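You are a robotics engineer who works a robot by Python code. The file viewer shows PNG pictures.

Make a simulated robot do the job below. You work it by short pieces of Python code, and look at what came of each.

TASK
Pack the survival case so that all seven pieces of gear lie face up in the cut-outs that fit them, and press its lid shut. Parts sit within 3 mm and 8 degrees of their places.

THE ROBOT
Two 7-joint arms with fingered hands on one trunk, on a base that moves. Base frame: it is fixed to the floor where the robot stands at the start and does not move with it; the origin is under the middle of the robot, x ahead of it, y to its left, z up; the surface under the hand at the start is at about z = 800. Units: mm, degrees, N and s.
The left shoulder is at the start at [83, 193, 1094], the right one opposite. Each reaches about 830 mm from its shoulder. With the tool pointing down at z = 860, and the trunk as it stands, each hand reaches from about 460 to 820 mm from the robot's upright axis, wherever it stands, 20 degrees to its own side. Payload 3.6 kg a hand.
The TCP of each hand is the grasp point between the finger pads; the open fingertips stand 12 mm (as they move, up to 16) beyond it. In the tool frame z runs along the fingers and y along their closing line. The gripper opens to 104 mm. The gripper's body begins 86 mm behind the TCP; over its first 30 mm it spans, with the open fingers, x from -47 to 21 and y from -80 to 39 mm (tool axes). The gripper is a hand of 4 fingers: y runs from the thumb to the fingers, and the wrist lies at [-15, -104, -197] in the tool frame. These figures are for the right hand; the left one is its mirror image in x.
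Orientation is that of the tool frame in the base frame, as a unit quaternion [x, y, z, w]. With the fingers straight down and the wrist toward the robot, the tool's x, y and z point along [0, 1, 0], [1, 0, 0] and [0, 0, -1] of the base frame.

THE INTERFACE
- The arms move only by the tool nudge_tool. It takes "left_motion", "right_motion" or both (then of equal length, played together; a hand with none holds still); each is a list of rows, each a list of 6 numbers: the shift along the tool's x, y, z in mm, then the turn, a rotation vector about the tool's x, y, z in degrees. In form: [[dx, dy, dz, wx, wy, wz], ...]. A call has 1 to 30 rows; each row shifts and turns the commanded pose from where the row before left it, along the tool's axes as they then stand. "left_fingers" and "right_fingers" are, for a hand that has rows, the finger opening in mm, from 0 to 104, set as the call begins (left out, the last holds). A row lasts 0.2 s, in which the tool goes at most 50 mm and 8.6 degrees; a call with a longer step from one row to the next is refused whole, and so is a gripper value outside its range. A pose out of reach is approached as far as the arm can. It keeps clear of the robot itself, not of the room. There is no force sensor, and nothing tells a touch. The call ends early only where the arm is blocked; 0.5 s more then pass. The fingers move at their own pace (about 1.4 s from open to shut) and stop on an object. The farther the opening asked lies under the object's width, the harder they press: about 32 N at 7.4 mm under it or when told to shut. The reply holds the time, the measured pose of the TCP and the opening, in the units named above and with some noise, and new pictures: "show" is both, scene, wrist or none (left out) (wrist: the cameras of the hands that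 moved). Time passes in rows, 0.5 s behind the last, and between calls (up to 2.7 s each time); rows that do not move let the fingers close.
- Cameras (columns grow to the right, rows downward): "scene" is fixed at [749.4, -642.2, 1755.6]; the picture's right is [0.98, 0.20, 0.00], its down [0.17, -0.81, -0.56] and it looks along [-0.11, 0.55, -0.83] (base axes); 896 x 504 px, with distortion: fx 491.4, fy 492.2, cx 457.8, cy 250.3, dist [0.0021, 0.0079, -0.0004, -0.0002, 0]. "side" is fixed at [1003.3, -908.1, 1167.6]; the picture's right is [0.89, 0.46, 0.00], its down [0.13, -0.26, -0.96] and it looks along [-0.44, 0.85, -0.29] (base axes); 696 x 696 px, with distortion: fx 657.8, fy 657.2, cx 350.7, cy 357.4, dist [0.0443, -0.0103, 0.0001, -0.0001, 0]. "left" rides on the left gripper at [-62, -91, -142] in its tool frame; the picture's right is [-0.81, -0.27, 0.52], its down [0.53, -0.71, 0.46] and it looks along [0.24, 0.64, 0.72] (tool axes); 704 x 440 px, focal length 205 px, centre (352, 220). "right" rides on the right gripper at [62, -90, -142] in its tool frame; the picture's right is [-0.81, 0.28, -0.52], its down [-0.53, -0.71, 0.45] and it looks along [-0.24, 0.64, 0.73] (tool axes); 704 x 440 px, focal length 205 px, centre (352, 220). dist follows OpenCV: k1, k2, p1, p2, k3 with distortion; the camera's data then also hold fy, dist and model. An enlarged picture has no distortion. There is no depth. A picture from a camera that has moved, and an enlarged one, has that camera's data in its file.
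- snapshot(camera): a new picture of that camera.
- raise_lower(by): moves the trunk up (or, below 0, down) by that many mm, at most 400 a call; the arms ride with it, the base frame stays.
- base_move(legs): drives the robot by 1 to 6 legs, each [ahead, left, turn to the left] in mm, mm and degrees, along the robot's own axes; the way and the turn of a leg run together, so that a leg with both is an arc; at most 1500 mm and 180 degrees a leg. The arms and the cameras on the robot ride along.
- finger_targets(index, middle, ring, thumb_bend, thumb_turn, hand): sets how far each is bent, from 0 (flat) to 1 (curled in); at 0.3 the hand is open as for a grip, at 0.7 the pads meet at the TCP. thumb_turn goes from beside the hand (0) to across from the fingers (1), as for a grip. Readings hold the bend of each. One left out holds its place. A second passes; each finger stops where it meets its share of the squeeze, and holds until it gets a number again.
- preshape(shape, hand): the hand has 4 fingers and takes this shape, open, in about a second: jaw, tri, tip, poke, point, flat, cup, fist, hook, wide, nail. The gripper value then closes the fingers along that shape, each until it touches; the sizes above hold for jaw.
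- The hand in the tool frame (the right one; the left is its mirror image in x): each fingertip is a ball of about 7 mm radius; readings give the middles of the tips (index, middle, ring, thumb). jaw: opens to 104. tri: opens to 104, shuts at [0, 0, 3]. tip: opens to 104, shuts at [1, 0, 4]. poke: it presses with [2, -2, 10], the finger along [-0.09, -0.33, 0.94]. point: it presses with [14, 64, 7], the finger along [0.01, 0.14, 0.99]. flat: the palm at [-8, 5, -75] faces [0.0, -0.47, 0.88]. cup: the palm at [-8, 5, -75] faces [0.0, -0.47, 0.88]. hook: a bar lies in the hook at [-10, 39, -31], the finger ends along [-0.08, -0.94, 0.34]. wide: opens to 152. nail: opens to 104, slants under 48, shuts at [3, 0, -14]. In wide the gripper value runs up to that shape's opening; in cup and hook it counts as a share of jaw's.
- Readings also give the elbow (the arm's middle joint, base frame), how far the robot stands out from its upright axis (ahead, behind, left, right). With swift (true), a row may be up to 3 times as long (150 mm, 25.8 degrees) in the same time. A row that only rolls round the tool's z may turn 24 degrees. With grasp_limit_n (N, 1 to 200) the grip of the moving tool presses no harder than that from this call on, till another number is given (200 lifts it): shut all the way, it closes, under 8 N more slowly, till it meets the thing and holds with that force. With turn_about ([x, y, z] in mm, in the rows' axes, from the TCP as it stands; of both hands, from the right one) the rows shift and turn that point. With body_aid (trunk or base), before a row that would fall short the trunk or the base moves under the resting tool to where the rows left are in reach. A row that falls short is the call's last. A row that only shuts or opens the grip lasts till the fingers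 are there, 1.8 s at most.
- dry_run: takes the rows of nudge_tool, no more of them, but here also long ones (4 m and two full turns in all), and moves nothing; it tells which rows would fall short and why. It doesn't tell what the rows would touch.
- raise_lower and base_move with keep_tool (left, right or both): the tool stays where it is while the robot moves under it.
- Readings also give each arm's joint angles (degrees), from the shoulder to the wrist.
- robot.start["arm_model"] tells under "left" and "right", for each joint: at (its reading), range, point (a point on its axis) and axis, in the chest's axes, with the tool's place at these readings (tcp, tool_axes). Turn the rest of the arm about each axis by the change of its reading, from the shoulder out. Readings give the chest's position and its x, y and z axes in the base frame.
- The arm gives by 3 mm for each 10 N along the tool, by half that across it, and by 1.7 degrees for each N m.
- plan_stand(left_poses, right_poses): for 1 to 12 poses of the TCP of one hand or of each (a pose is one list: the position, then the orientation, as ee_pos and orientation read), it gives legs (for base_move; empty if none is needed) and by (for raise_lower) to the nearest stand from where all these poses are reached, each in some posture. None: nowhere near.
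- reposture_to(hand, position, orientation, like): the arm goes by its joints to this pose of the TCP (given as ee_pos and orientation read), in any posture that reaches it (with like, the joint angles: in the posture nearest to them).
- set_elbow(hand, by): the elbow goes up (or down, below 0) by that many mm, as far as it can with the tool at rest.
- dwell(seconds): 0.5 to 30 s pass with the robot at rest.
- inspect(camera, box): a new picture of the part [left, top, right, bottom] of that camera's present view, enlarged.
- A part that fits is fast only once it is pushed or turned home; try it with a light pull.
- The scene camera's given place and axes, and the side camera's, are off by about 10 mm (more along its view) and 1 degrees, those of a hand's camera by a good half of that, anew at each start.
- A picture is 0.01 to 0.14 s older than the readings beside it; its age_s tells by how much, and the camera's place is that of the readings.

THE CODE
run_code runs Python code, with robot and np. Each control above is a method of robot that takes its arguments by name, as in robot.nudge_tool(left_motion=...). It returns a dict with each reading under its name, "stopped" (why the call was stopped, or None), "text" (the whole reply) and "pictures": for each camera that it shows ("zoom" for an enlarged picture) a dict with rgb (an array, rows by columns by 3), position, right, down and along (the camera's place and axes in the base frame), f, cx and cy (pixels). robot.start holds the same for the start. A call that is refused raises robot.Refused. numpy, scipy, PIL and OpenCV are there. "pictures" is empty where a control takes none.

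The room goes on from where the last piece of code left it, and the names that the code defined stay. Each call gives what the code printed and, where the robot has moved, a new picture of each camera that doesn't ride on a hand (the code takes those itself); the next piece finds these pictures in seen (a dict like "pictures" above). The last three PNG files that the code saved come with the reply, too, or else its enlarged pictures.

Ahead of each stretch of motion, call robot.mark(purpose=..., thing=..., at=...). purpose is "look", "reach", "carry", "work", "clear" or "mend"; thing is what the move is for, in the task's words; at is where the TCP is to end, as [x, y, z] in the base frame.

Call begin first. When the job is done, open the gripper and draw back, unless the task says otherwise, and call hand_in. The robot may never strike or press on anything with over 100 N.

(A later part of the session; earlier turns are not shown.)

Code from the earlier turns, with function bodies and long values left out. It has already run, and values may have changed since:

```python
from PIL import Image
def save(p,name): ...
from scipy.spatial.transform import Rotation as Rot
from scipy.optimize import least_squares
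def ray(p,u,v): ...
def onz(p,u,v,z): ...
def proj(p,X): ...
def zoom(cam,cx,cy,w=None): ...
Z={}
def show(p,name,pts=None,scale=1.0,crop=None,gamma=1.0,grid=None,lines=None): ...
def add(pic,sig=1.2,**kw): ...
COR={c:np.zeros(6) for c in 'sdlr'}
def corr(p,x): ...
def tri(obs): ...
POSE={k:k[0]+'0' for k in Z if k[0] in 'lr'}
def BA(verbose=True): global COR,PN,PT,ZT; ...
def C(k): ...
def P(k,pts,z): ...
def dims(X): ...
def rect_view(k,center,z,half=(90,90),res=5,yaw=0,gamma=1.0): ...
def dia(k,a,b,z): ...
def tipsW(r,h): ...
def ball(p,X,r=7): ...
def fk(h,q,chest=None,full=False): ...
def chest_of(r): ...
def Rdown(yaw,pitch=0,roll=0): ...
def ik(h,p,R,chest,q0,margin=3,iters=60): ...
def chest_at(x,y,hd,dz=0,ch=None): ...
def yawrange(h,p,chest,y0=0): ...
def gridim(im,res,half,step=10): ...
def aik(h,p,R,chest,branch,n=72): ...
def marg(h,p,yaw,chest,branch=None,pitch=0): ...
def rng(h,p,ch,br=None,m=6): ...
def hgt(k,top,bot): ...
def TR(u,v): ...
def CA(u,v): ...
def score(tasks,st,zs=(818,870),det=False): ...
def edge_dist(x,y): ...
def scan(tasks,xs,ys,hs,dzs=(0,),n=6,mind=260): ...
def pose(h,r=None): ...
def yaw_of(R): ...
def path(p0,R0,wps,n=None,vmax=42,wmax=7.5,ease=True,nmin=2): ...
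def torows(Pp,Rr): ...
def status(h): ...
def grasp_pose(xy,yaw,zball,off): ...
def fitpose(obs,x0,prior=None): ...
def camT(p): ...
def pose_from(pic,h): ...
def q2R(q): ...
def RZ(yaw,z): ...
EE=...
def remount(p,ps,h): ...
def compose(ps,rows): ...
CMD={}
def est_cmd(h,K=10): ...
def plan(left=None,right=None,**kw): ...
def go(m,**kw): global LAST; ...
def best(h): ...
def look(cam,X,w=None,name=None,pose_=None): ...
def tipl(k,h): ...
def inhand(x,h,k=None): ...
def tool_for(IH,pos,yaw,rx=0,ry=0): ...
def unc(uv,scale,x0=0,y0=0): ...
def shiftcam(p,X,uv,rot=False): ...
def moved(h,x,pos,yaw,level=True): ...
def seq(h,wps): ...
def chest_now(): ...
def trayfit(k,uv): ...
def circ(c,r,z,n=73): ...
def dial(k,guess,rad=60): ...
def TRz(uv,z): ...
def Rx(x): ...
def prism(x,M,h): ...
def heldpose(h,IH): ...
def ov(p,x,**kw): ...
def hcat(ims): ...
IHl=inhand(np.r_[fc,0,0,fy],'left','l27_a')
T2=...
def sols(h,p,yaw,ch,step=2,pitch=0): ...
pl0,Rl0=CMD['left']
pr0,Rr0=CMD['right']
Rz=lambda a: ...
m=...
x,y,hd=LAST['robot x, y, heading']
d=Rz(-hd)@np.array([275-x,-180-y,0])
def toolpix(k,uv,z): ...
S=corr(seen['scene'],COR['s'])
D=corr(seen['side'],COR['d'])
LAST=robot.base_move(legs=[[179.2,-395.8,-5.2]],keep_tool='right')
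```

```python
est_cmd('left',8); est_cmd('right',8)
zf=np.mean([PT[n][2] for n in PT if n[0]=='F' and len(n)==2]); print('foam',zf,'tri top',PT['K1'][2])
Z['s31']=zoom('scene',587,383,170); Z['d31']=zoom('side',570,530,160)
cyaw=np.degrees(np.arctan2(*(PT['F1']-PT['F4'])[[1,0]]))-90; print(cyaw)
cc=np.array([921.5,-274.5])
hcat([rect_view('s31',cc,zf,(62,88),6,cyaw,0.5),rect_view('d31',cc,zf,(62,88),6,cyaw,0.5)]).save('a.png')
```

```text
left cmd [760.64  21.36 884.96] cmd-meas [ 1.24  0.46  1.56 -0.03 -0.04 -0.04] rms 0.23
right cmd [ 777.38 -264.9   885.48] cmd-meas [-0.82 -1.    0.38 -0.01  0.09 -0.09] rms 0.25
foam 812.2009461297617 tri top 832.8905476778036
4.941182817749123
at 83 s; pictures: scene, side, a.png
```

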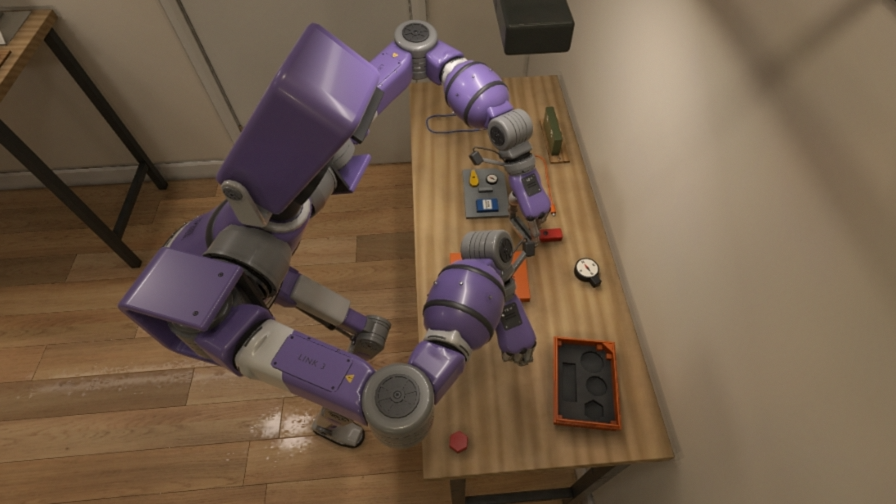

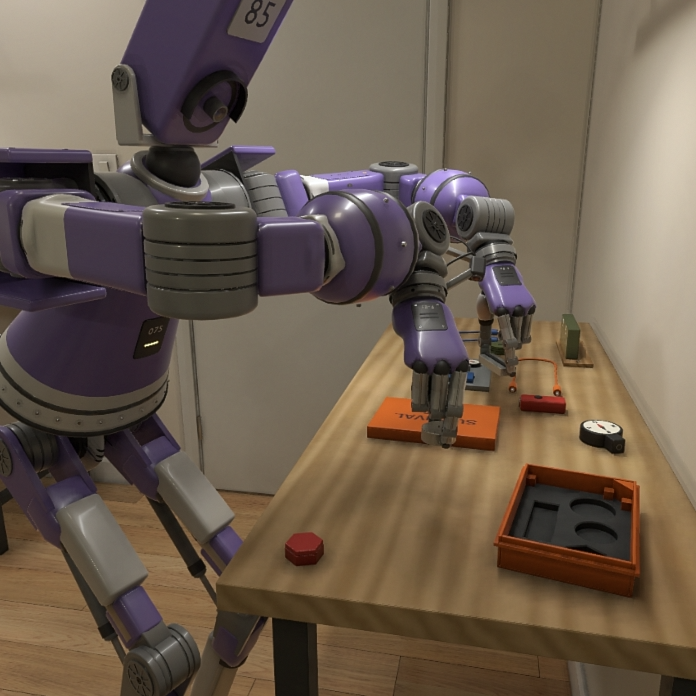

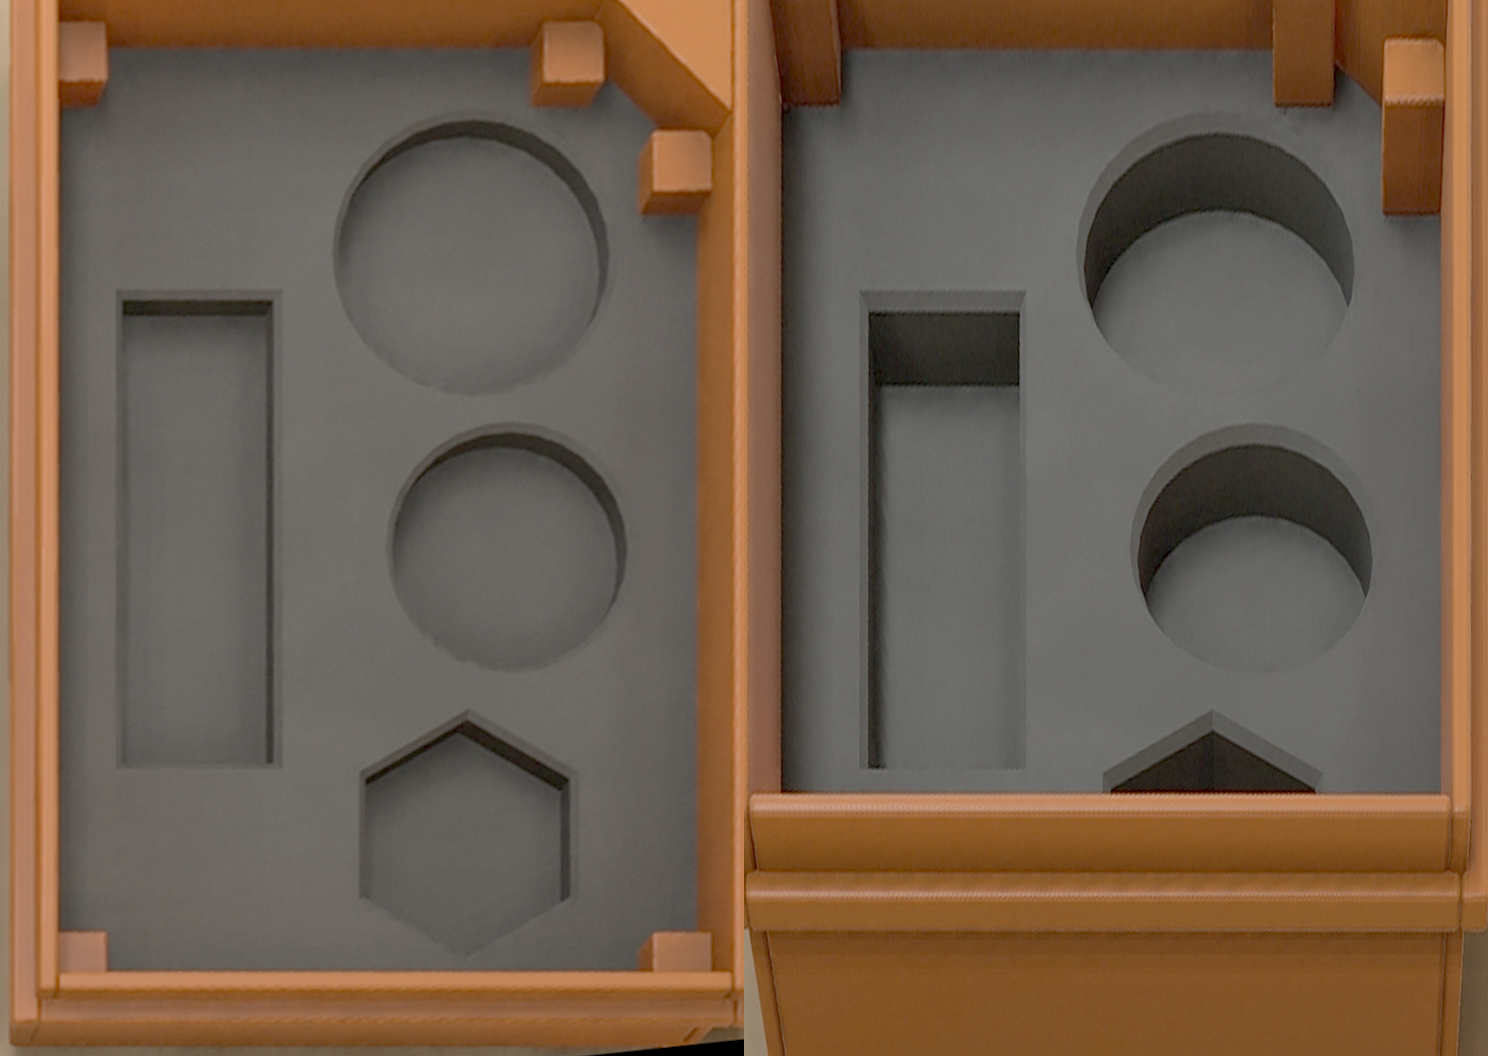

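```python
CC=cc+Rz(cyaw)[:2,:2]@np.array([-0.8,0.0]); print(CC)
PK={'steel':(-27.95,-0.17),'spool':(17.2,46.0),'tea':(23.4,-3.1),'hex':(16.9,-50.7)}
w=toolpix('r30_a',(375,236),-2.4); print(w)
pk=np.array(CA(*PK['tea'])); Rt=Rdown(-58,-1.3); tg=(np.array([pk[0],pk[1],zf+13.7+4.5])-Rt@w,Rt); print(tg[0])
m=plan(right=[([880,-270,882],Rt),(tg[0]+[-2,0,36],Rt),(tg[0]+[0,0,12],Rt)],vmax=36)
m['right_motion']+=torows(*path(tg[0]+[0,0,12],Rt,[tg],n=3,ease=False))
print(robot.dry_run(**m)['text'].split('\n')[0])
robot.mark(purpose="carry",thing="tealight",at=(tg[0]-[0,0,4.5]).round().tolist())
go(m)
look('right',np.array(LAST['right_ee_pos'])+[0,0,-8],170,'r32_a'); show(Z['r32_a'],'a.png',scale=1.5,gamma=0.55)
look('scene',[pk[0],pk[1],820],149,'s32'); look('side',[pk[0],pk[1],820],116,'d32')
hcat([show(Z['s32'],None,scale=2.4,crop=(300,100,600,400),gamma=0.6),show(Z['d32'],None,scale=1.6,crop=(120,100,580,550),gamma=0.6)]).save('b.png')
```

```text
[ 920.70297309 -274.56890644]
[-1.63 -2.13 -2.4 ]
[ 946.82263259 -276.63015736  828.04988789]
every row is in reach
t 85.4 stopped None rows [10]
right pos [ 946.5 -277.7  828. ] err [-0.3 -1.1 -0.1] rot err [-0.06 -0.24 -0.06] yaw -58.1 open 31.5 
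  tips [[0.8, 21.8, 3.5], [-9.2, -3.1, -56.5], [-25.1, -5.4, -63.2], [0.0, -25.9, 2.2]] q [117.0, -8.9, -96.8, 32.3, -126.5, 86.6, -81.2] elbow [632.2, -341.0, 1066.1]
at 85 s; pictures: scene, side, a.png, b.png
```

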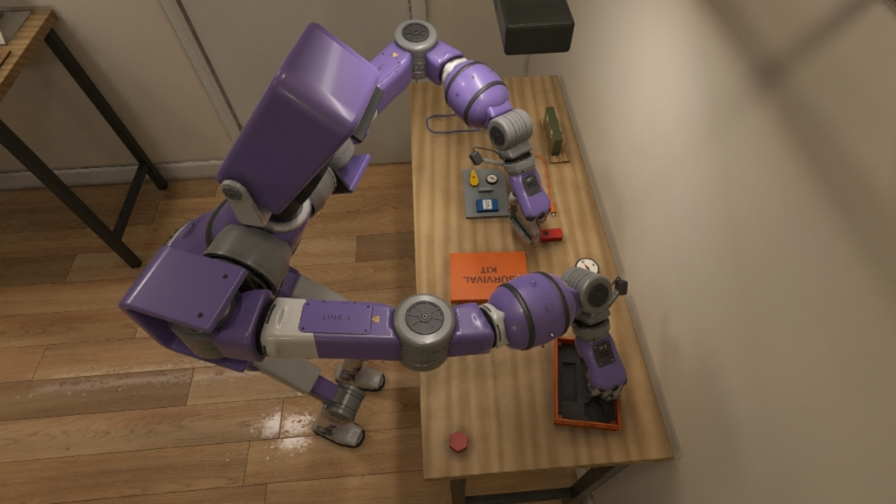

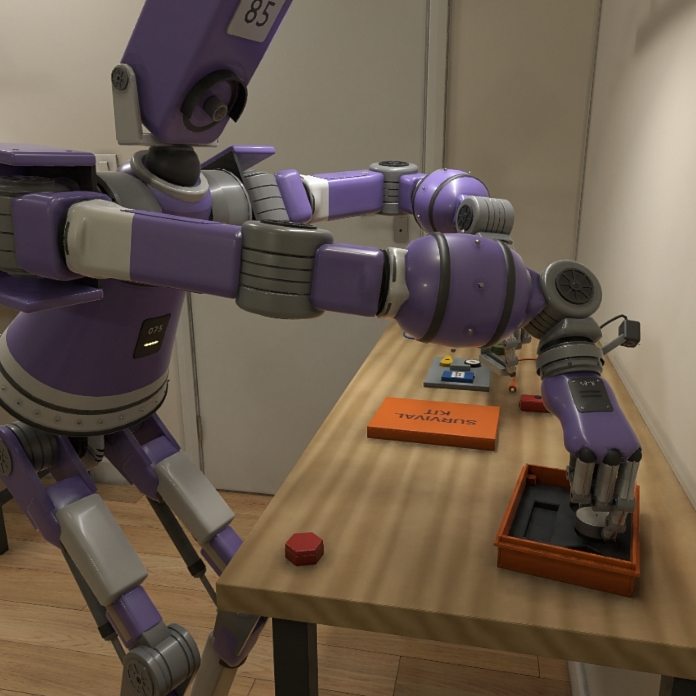

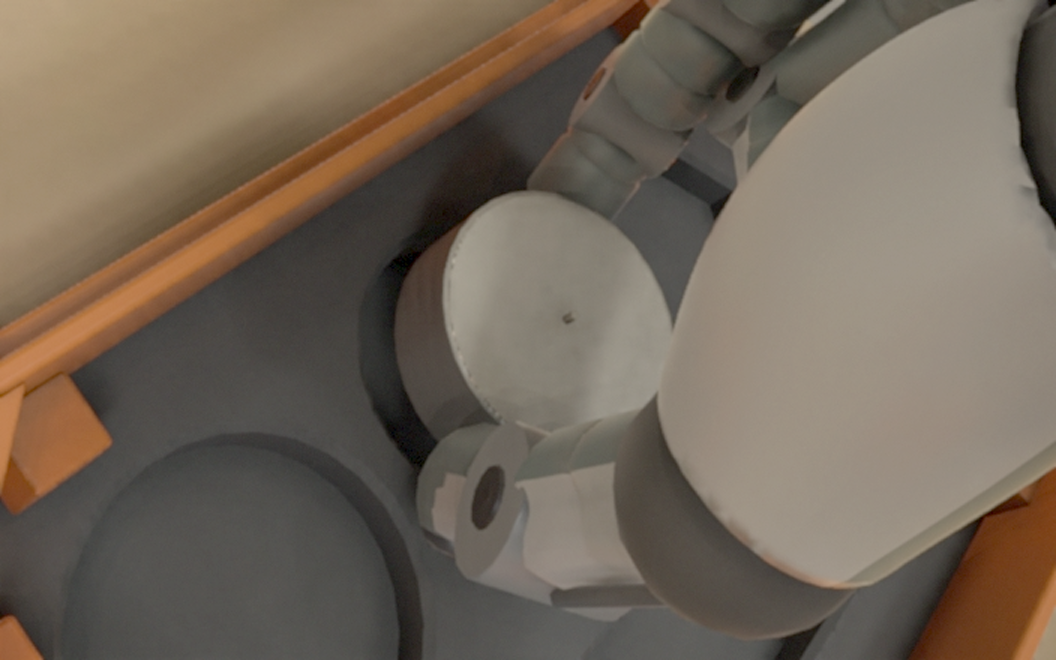

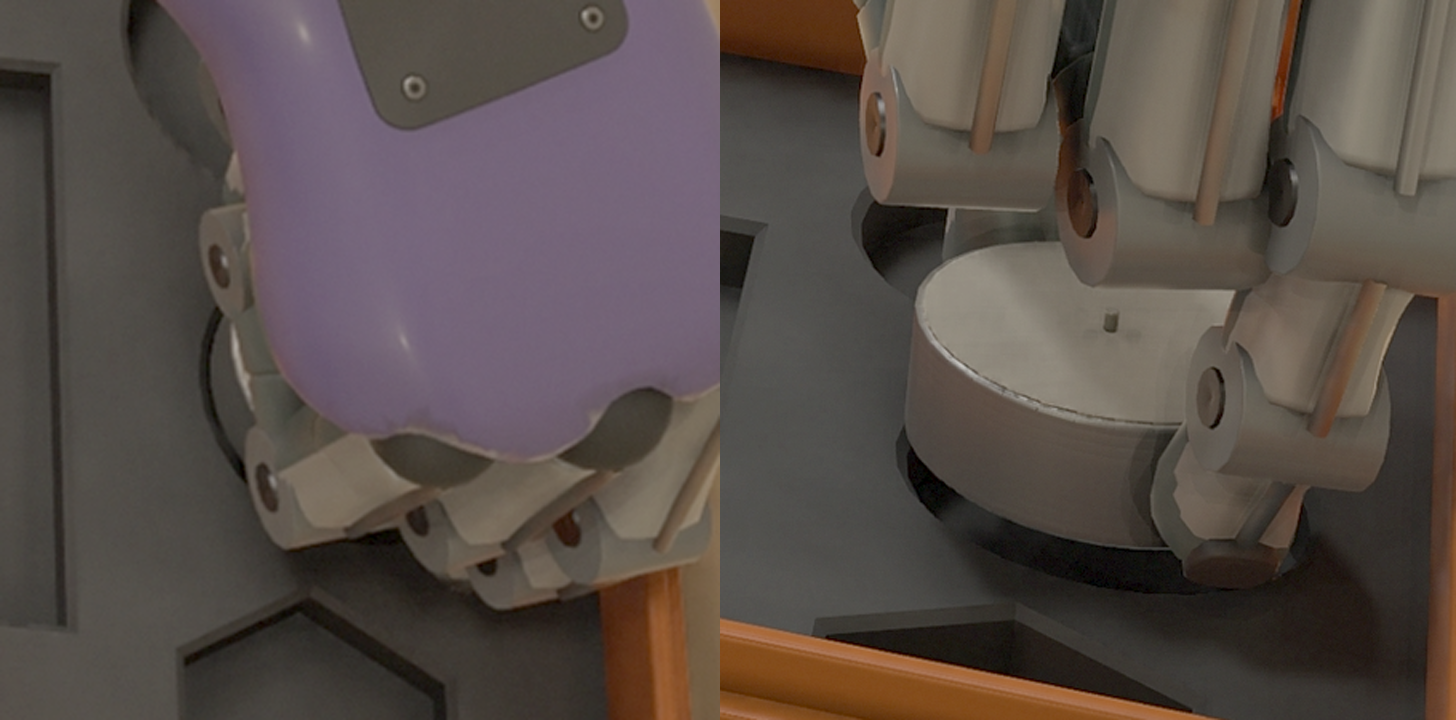

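```python
def CAz(uv,z): return np.array([CA(u,v)+[z] for u,v in uv])
def rectp(c,a,b): return [(c[0]+s*a,c[1]+t*b) for s,t in [(-1,1),(1,1),(1,-1),(-1,-1),(-1,1)]]
def case_model():
    M={}
    M['steel']=CAz(rectp(PK['steel'],13.9,39.85),zf)
    M['spool']=circ(CA(*PK['spool']),23.45,zf); M['tea']=circ(CA(*PK['tea']),20.45,zf)
    M['hex']=CAz([(PK['hex'][0]+20.8*np.cos(a),PK['hex'][1]+20.8*np.sin(a)) for a in np.radians(np.arange(30,391,60))],zf)
    M['floor']=CAz(rectp((0,0),55,80),zf); M['top']=CAz(rectp((0,0),55,80),833.1); M['out']=CAz(rectp((0,0),58,83),833.1)
    M['p1']=CAz(rectp((50,57.2),4.9,4.9),822.2); M['p2']=CAz(rectp((32.1,75.1),4.9,4.9),822.2); M['p3']=CAz(rectp((-50.1,75.1),4.9,4.9),822.2)
    M['p4']=CAz(rectp((-50.1,-75.1),4.9,4.9),822.2); M['p5']=CAz(rectp((50.1,-75.1),4.9,4.9),822.2)
    return M
CM=case_model()
def ovc(p,extra=(),keys=None,**kw): return show(p,None,lines=[proj(p,L) for L in [CM[k] for k in (keys or CM)]+list(extra)],**kw)
def pdist(poly,q):
    a=poly[:-1];b=poly[1:];ab=b-a; t=np.clip(((q-a)*ab).sum(1)/np.maximum((ab*ab).sum(1),1e-9),0,1); d=q-(a+t[:,None]*ab); i=np.argmin((d*d).sum(1))
    return (ab[i,0]*d[i,1]-ab[i,1]*d[i,0])/np.linalg.norm(ab[i])
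def shiftcam2(p,curves,sig=(1.5,1.5,1,.2,.2,.2)):
    def f(x):
        q=corr(p,x); r=[]
        for L,uv in curves:
            pl=proj(q,L); r+=[pdist(pl,u) for u in uv]
        return np.concatenate([r,x/np.array(sig)])
    s=least_squares(f,np.zeros(6)); q=corr(p,s.x); print('cam shift',(q['position']-p['position']).round(2),s.x[3:].round(2),'res',s.fun[:-6].round(1)); return q
xh=np.r_[pk,zf+13.7+4.5]
ex=[circ(pk,18.8,xh[2]),circ(pk,18.8,xh[2]-13.7)]
Image.fromarray(ovc(C('r32_a'),ex,scale=1.5,gamma=0.55)).save('a.png')
hcat([ovc(C('s32'),ex,scale=2.4,crop=(300,100,600,400),gamma=0.6),ovc(C('d32'),ex,scale=1.6,crop=(120,100,580,550),gamma=0.6)]).save('b.png')
```

```text
at 85 s; pictures: a.png, b.png
```

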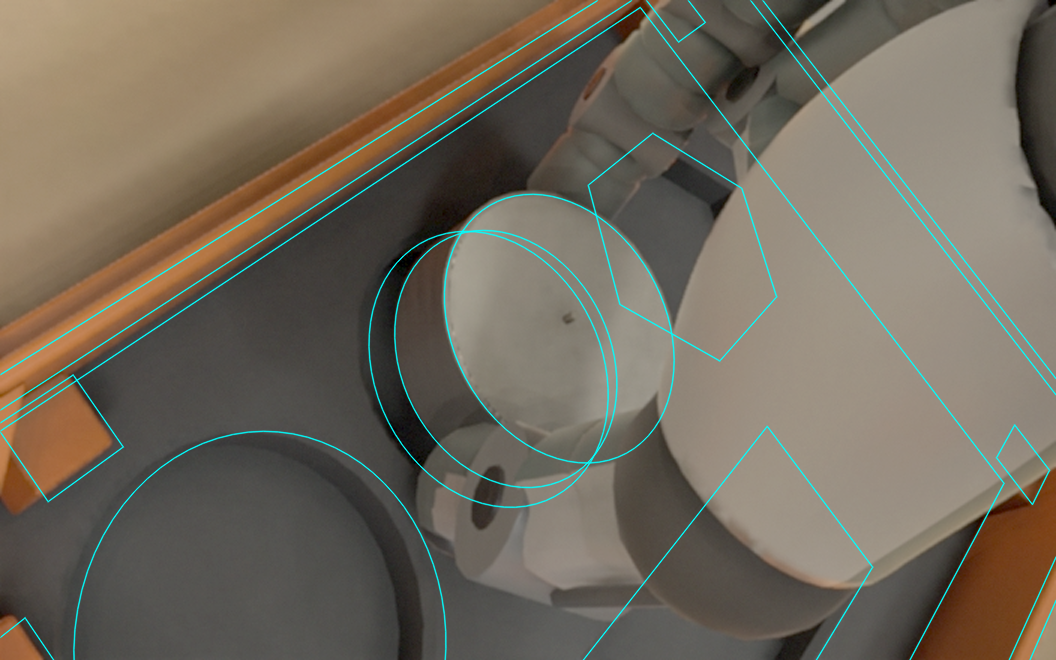

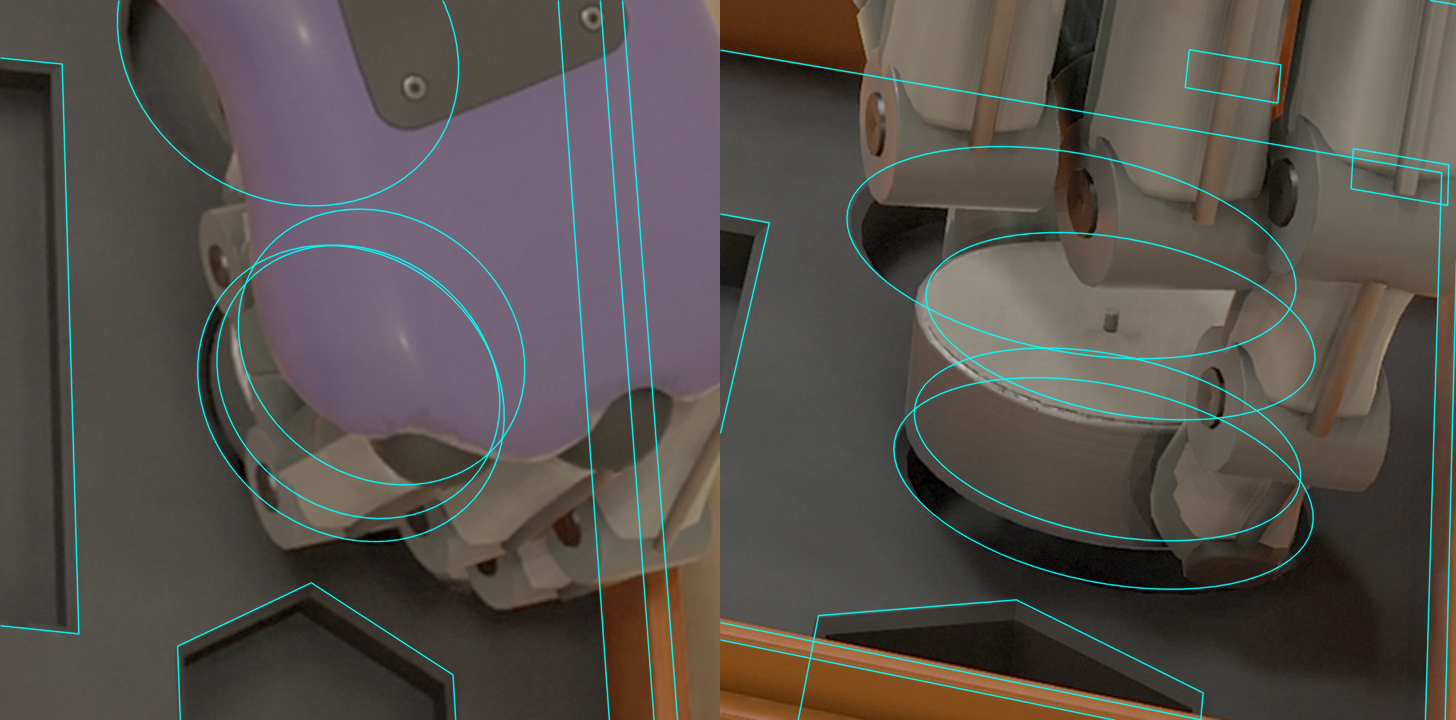

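```python
U=lambda pts:unc(pts,1.5)
pr=shiftcam2(C('r32_a'),[(CM['tea'],U([(359,340),(366,292),(368,392),(388,259)])),(CM['spool'],U([(62,640),(78,560),(120,490),(240,425),(340,452),(410,540),(432,630)])),(CM['p1'],U([(112,444),(90,410),(75,470)]))])
X=tri([(pr,*U((567,321))),(C('d32'),*unc((391,331),1.6,120,100))]); print(X.round(2),pk.round(2))
print('at z',[ (z,onz(pr,*U((567,321)),z)[:2].round(2).tolist(),onz(C('d32'),*unc((391,331),1.6,120,100),z)[:2].round(2).tolist()) for z in (829.5,830.4)])
Image.fromarray(ovc(pr,[circ(X,18.8,X[2]),circ(X,18.8,X[2]-13.7)],scale=1.5,gamma=0.45)).save('a.png')
```

```text
cam shift [-0.6  -0.17  1.39] [-0.11  0.09 -0.18] res [-0.5  0.7 -1.1 -0.4  0.2  0.1  0.1  1.7  0.4 -2.  -0.6 -1.1 -0.2 -0.8]
[ 943.4  -277.6   830.42] [ 944.28 -275.64]
at z [(829.5, [942.87, -278.45], [943.7, -275.95]), (830.4, [942.94, -277.68], [943.86, -277.63])]
at 85 s; pictures: a.png
```

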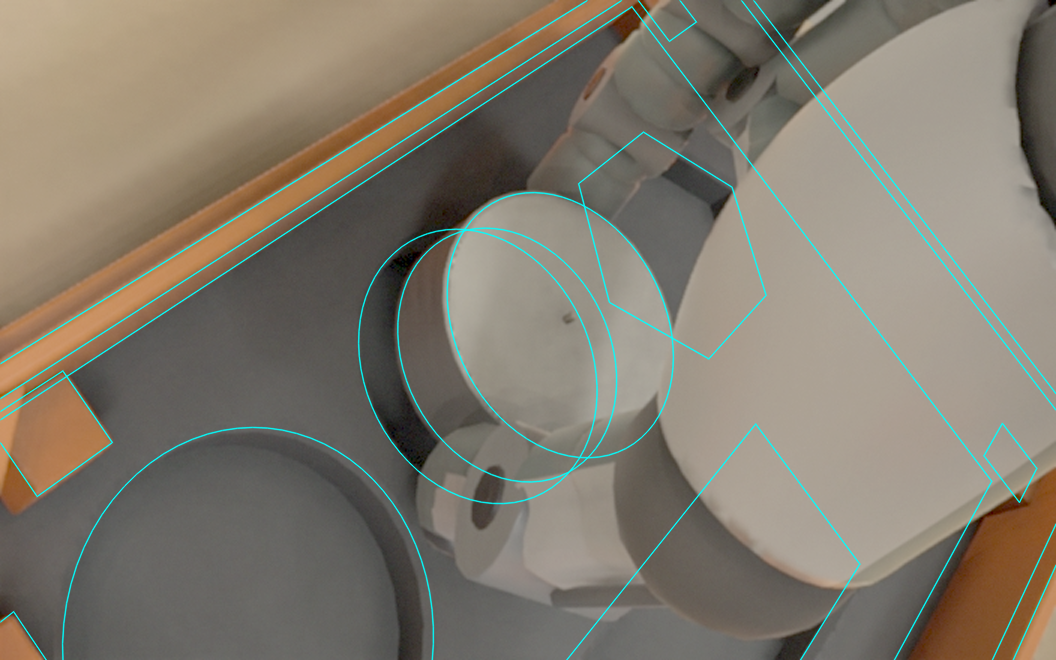

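```python
p,R=CMD['right']
go(seq('right',[(p+[0.7,1.3,-1.8],R),(p+[0.7,1.3,-3.8],R)]))
look('right',np.array(LAST['right_ee_pos'])+[0,0,-8],170,'r33_a'); look('side',[pk[0],pk[1],820],116,'d33'); look('scene',[pk[0],pk[1],820],149,'s33')
show(Z['r33_a'],'a.png',scale=1.5,gamma=0.45)
ex=[circ(pk,18.8,zf+0.6+13.7),circ(pk,18.8,zf+0.6)]
hcat([show(Z['d33'],None,scale=1.6,crop=(120,100,580,550),gamma=0.5),ovc(C('d33'),ex,keys=['tea','hex'],scale=1.6,crop=(120,100,580,550),gamma=0.5)]).save('b.png')
```

```text
t 86.1 stopped None rows [2]
right pos [ 946.4 -274.9  824.3] err [-1.1  0.4  0. ] rot err [-0.06 -0.24 -0.06] yaw -58.1 open 31.5 
  tips [[0.8, 21.8, 3.5], [-9.2, -3.1, -56.5], [-25.1, -5.4, -63.2], [0.0, -25.9, 2.2]] q [116.6, -9.5, -96.9, 31.5, -126.6, 86.1, -81.2] elbow [632.2, -336.3, 1060.5]
at 86 s; pictures: scene, side, a.png, b.png
```

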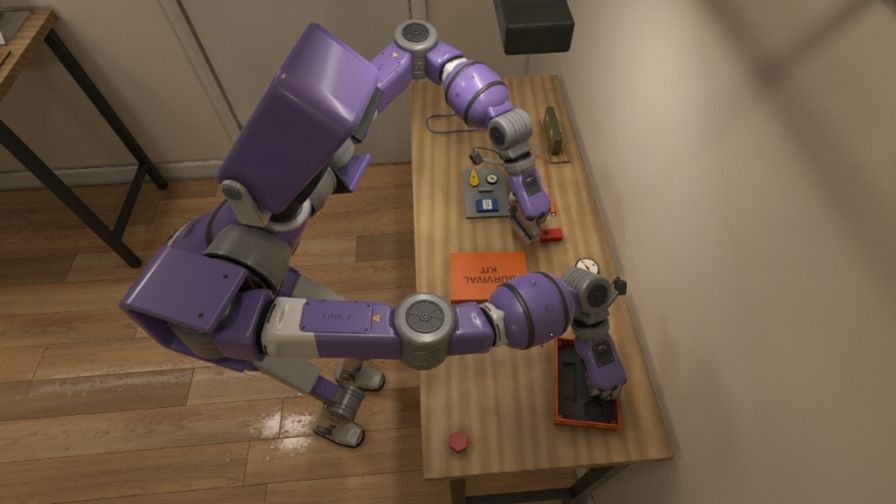

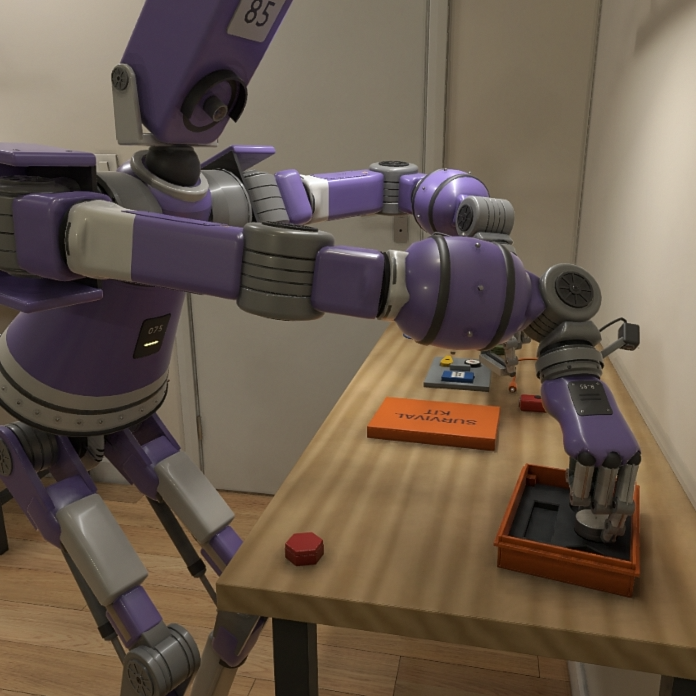

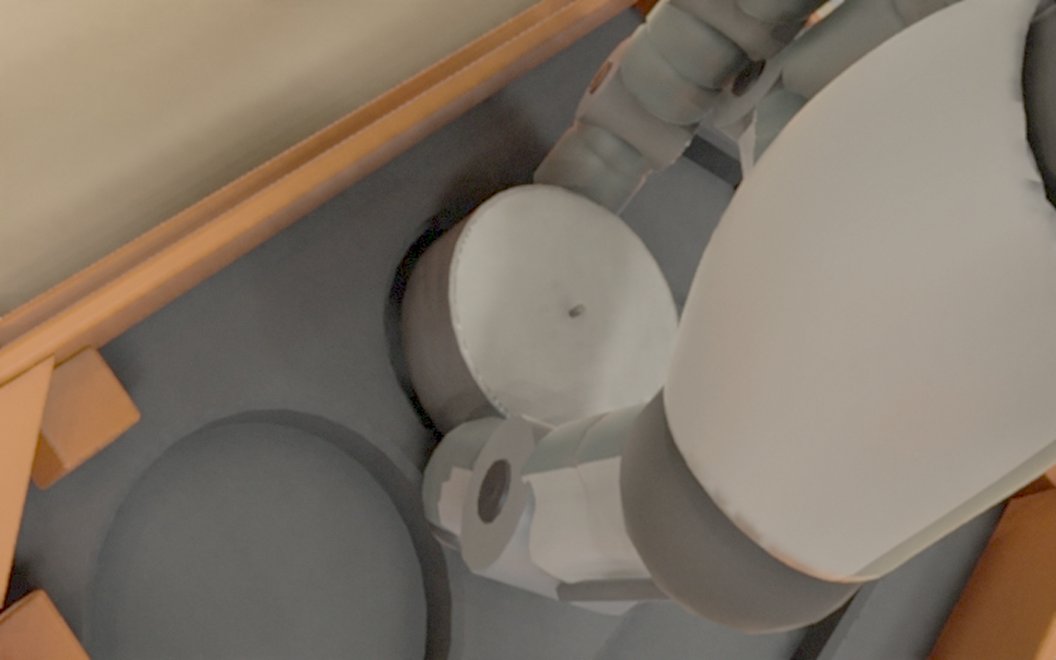

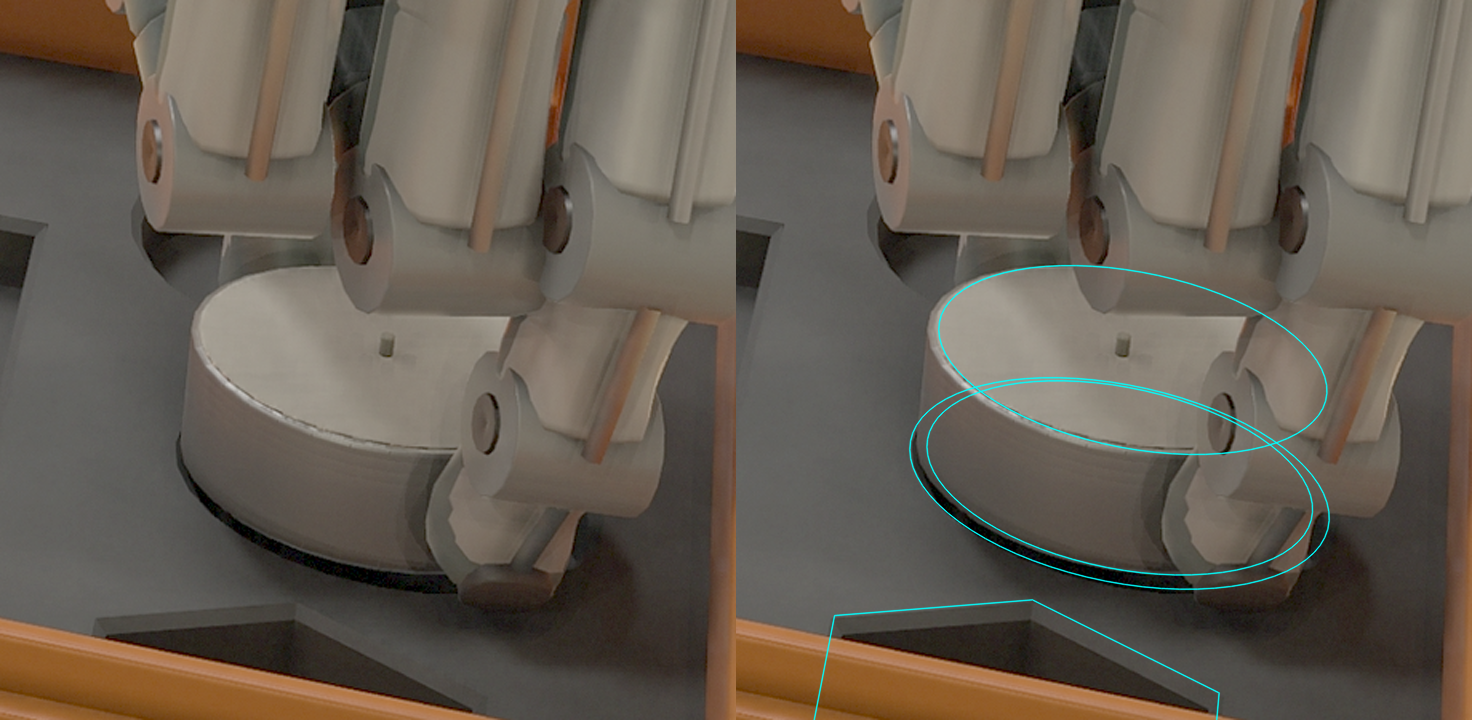

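```python
p,R=CMD['right']
go(seq('right',[(p+[1.0,-0.1,-0.5],R)]))
look('side',[pk[0],pk[1],820],116,'d34')
robot.mark(purpose="clear",thing="tealight",at=(p+[0,0,45]).round().tolist())
a=ovc(C('d34'),ex,keys=['tea','hex'],scale=1.6,crop=(120,100,580,550),gamma=0.5)
go({'right_motion':[[0]*6]},right_fingers=44)
look('right',np.array(LAST['right_ee_pos'])+[0,0,-8],170,'r35_a'); look('side',[pk[0],pk[1],820],116,'d35')
show(Z['r35_a'],'a.png',scale=1.5,gamma=0.45)
hcat([a,ovc(C('d35'),[circ(pk,18.8,818.3)],keys=['tea','hex'],scale=1.6,crop=(120,100,580,550),gamma=0.5)]).save('b.png')
```

```text
t 86.5 stopped None rows [1]
right pos [ 948.2 -276.9  824.2] err [-0.3 -1.5  0.4] rot err [-0.09 -0.13  0.05] yaw -58.0 open 31.5 
  tips [[0.8, 21.8, 3.5], [-9.2, -3.1, -56.5], [-25.1, -5.4, -63.2], [0.0, -25.9, 2.2]] q [116.6, -9.8, -96.9, 30.5, -126.6, 85.8, -81.7] elbow [626.7, -333.6, 1059.6]
t 88.0 stopped None rows [1]
right pos [ 948.  -276.9  824.1] err [-0.5 -1.5  0.3] rot err [-0.09 -0.13  0.05] yaw -58.0 open 45.1 
  tips [[-0.5, 29.2, 3.6], [-9.4, -4.8, -48.4], [-24.8, -6.4, -56.2], [0.0, -32.9, 3.0]] q [116.6, -9.8, -96.9, 30.5, -126.5, 85.8, -81.8] elbow [626.7, -333.6, 1059.6]
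at 88 s; pictures: scene, side, a.png, b.png
```

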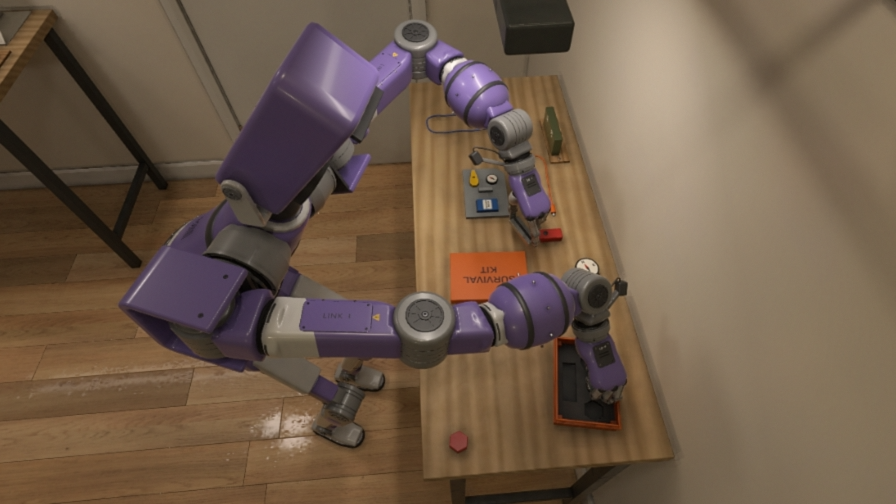

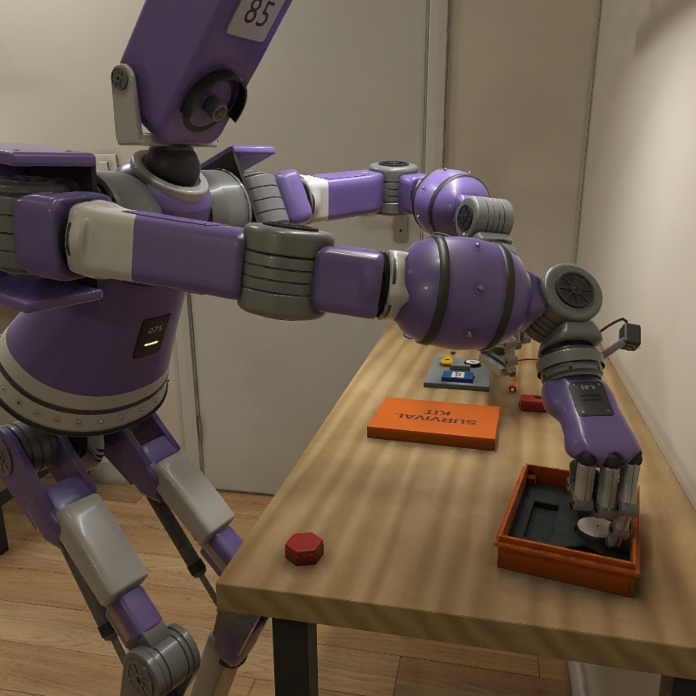

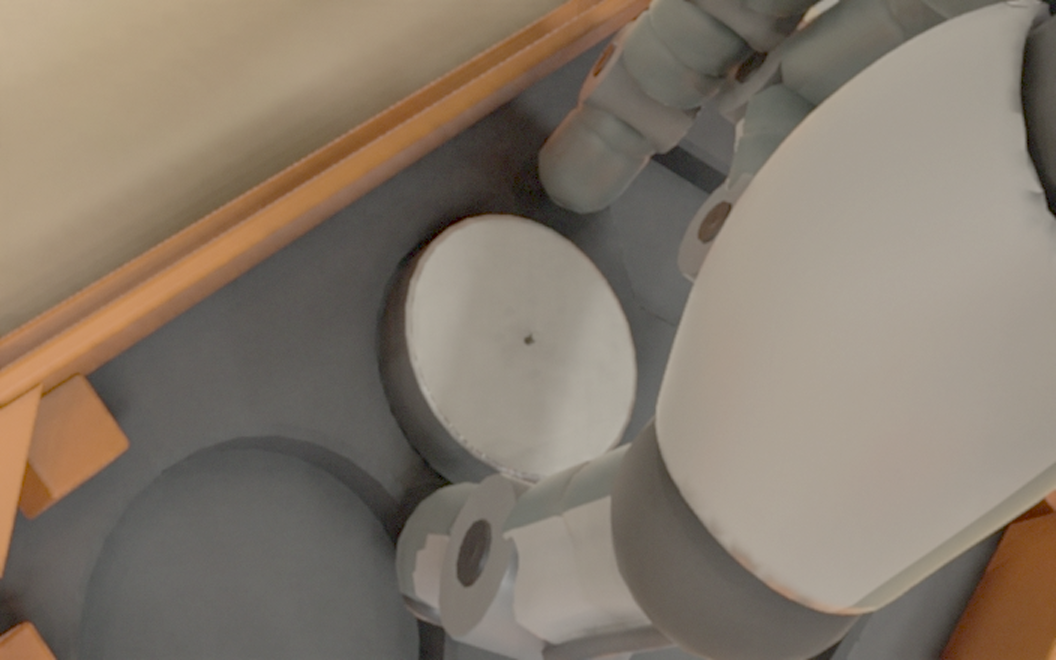

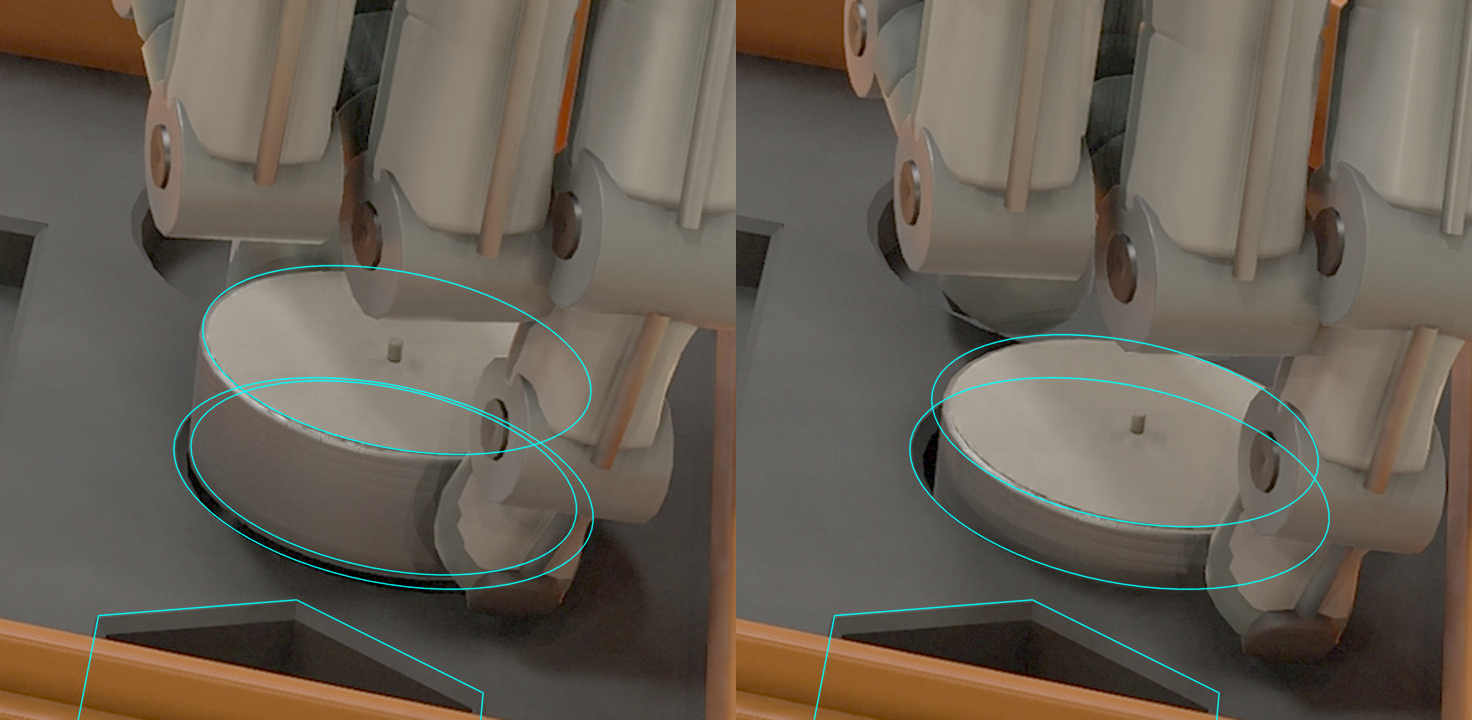

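```python
look('left',LAST['left_ee_pos'],190,'l36_a'); show(Z['l36_a'],'a.png',scale=1.5,gamma=0.7)
FM=np.array([[37.8,12,0],[37.8,-12,0],[-37.8,-12,0],[-37.8,12,0]],float)
print(Z['l36_a']['cx'],Z['l36_a']['cy'],Z['l29_a']['cx'],Z['l29_a']['cy'])
hx=np.mean([PT['H%d'%i] for i in range(1,7)],0); ang=np.array([np.degrees(np.arctan2(*(PT['H%d'%i]-hx)[[1,0]])) for i in range(1,7)]); print(hx.round(2),ang.round(1),(ang%60).mean())
hyaw=(ang%60).mean()-30-60; print(hyaw)
def timed(ps,segs):
    """rows through groups of waypoints, each group with a set number of rows"""
    rows=[]
    for wps,n,e in segs:
        if wps is None: rows+=[[0.]*6]*n; continue
        rows+=torows(*path(*ps,wps,n=n,ease=e)); ps=wps[-1]
    return rows
p,R=CMD['right']; Rh=Rdown(hyaw,-0.5); ph=np.array([hx[0],hx[1],838])-Rh@np.array([0.3,5.5,3.8]); print(ph)
mr=timed(CMD['right'],[([(p+[0,0,14],R)],1,False),([(p+[-2,0,44],R),([830,-350,880],Rdown(-56,-1)),(ph+[8,5,22],Rh),(ph,Rh)],13,False)])
print(np.round(np.linalg.norm(np.array(mr)[:,:3],axis=1)))
print(robot.dry_run(right_motion=mr+torows(*path(ph,Rh,[(ph-[0,0,28],Rh)])))['text'].split('\n')[0])
sols('right',ph,hyaw,chest_now(),2)
```

```text
333.5 101.4 344.6 107.2
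[ 700.47 -429.5   816.18] [  96.8   36.2  -23.3  -83.7 -144.1  156.2] 36.34381442519252
-53.65618557480748
[ 696.94472295 -425.22104089  841.75185936]
[14. 25.  9. 20. 30. 35. 34. 29. 31. 32. 30. 24. 16. 22.]
every row is in reach
   [ 162.   23. -149.  130. -110.   68.  -30.] [ 555. -522. 1262.] -2
   [ 157.   30. -142.  130. -112.   76.  -34.] [ 554. -555. 1231.] 5
   [ 150.   37. -133.  130. -115.   85.  -38.] [ 551. -582. 1196.] 14
   [ 141.   42. -122.  130. -119.   93.  -42.] [ 547. -603. 1156.] 14
   [ 130.   46. -110.  130. -123.  101.  -47.] [ 541. -617. 1114.] 14
   [ 117.   48.  -96.  130. -128.  109.  -52.] [ 533. -623. 1070.] 6
   [ 104.   48.  -81.  130. -134.  116.  -59.] [ 525. -622. 1026.] -1
   [  92.   45.  -67.  130. -141.  122.  -67.] [ 516. -613.  983.] -7
at 88 s; pictures: scene, side, a.png
```

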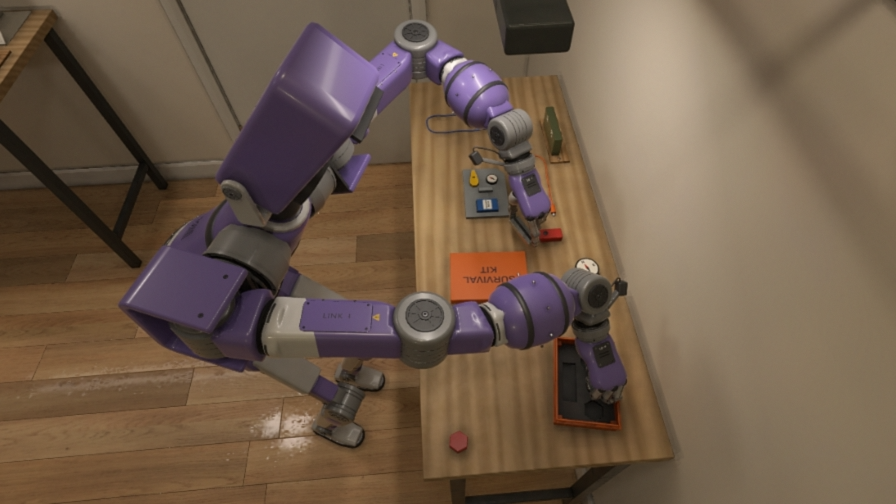

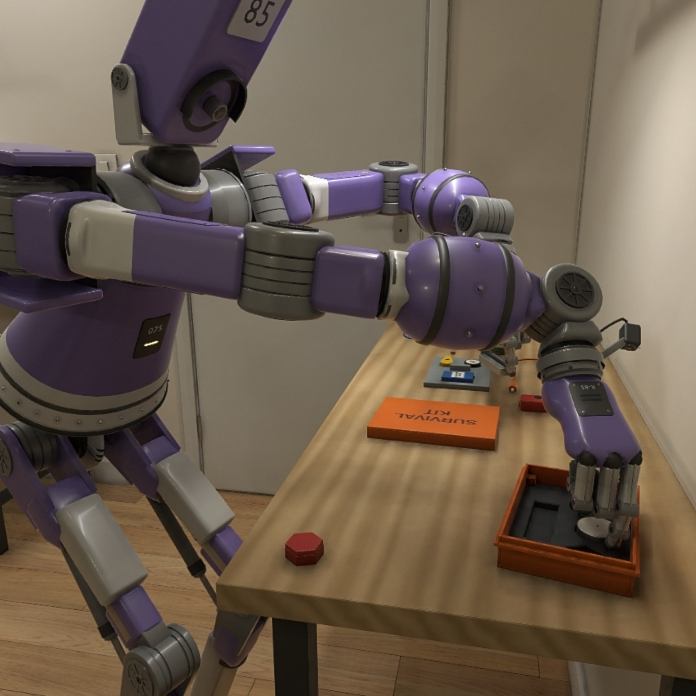

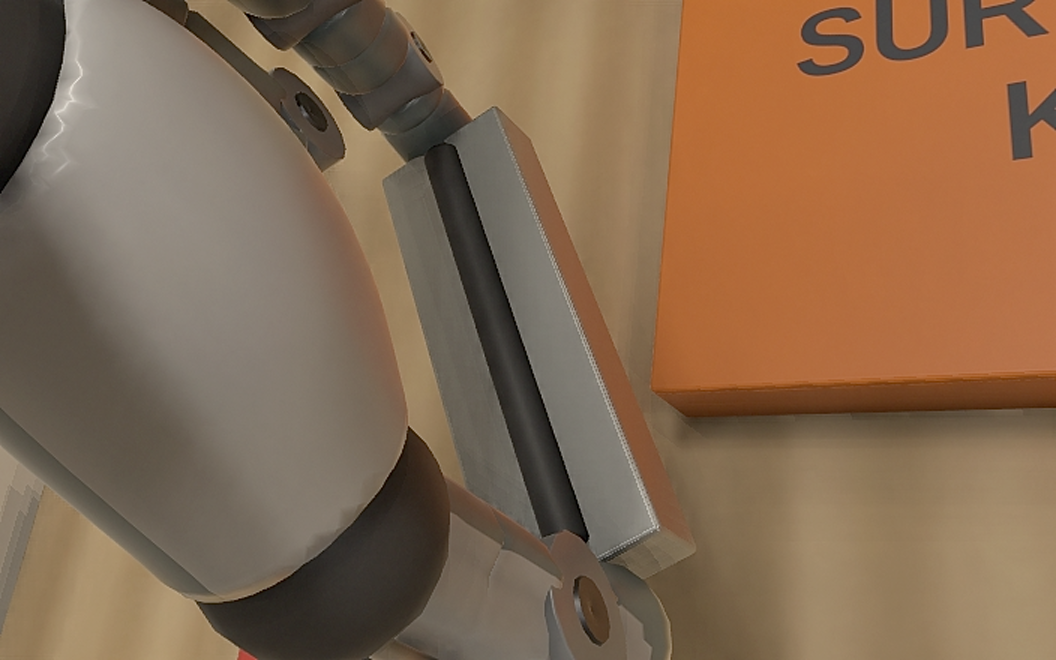

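```python
FM5=np.vstack([FM[:3],FM[2]-[0,0,11.8]])
pt,Rt=best('left')
x0=np.r_[pt+Rt@[0.3,-0.6,-0.8],Rot.from_matrix(Rt@IHl[1]).as_euler('xyz',degrees=True)]
xf=fitpose([(C('l36_a'),FM5,U([(383,180),(496,106),(659,529),(696,550)]))],x0,prior=[5,5,.5,1,.7,3])
IHl=inhand(xf,'left','l36_a'); print(IHl[0])
pk=np.array(CA(*PK['steel'])); tg=tool_for(IHl,[pk[0],pk[1],zf+11.8+4.5],cyaw-90); print(tg[0])
p,R=CMD['right']
mr=timed(CMD['right'],[([(p+[0,0,14],R)],1,False),([(p+[-2,0,40],R)],1,False),([([925,-290,878],R),([830,-352,880],Rdown(-56,-1)),(ph+[10,6,24],Rh),(ph,Rh)],13,True),(None,4,False)])
ml=timed(CMD['left'],[(None,4,False),([([850,-160,885],Rz(12)@tg[1]),(tg[0]+[-1,4,45],tg[1]),(tg[0]+[0,0,12],tg[1])],12,True),([tg],3,False)])
print(len(mr),len(ml),np.round(np.linalg.norm(np.array(mr)[:,:3],axis=1)),np.round(np.linalg.norm(np.array(ml)[:,:3],axis=1)))
def body(h,ps):
    s=1 if h=='right' else -1
    return ps[0]+np.array([[0,0,0],[0,40,-40],[0,0,-90],[0,-60,-140],[-15*s,-104,-197],[62*s,-90,-142]])@ps[1].T
def gaps(ml,mr):
    return [round(np.linalg.norm(body('left',compose(CMD['left'],ml[:i]))[:,None]-body('right',compose(CMD['right'],mr[:i]))[None],axis=2).min()) for i in range(len(ml)+1)]
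print(gaps(ml,mr)); print(robot.dry_run(left_motion=ml,right_motion=mr)['text'].split('\n')[0])
```

```text
fit [760.97  20.69 884.74   0.48  -0.05 -50.22] sd [0.29 0.15 0.43 0.66 0.37 0.19] maxres 0.83
[ 0.6084281   0.8339085  -0.49909447]
[ 892.18340555 -276.38168422  827.99348569]
19 19 [14. 26. 13. 22. 25. 28. 29. 28. 30. 33. 31. 27. 19. 16. 10.  0.  0.  0.  0.] [ 0.  0.  0.  0. 19. 35. 35. 34. 34. 34. 36. 42. 36. 19. 19. 14.  4.  4.  4.]
[225, 231, 238, 239, 239, 221, 192, 169, 153, 147, 152, 164, 175, 175, 181, 181, 180, 180, 181, 181]
every row is in reach
at 88 s; pictures: scene, side
```

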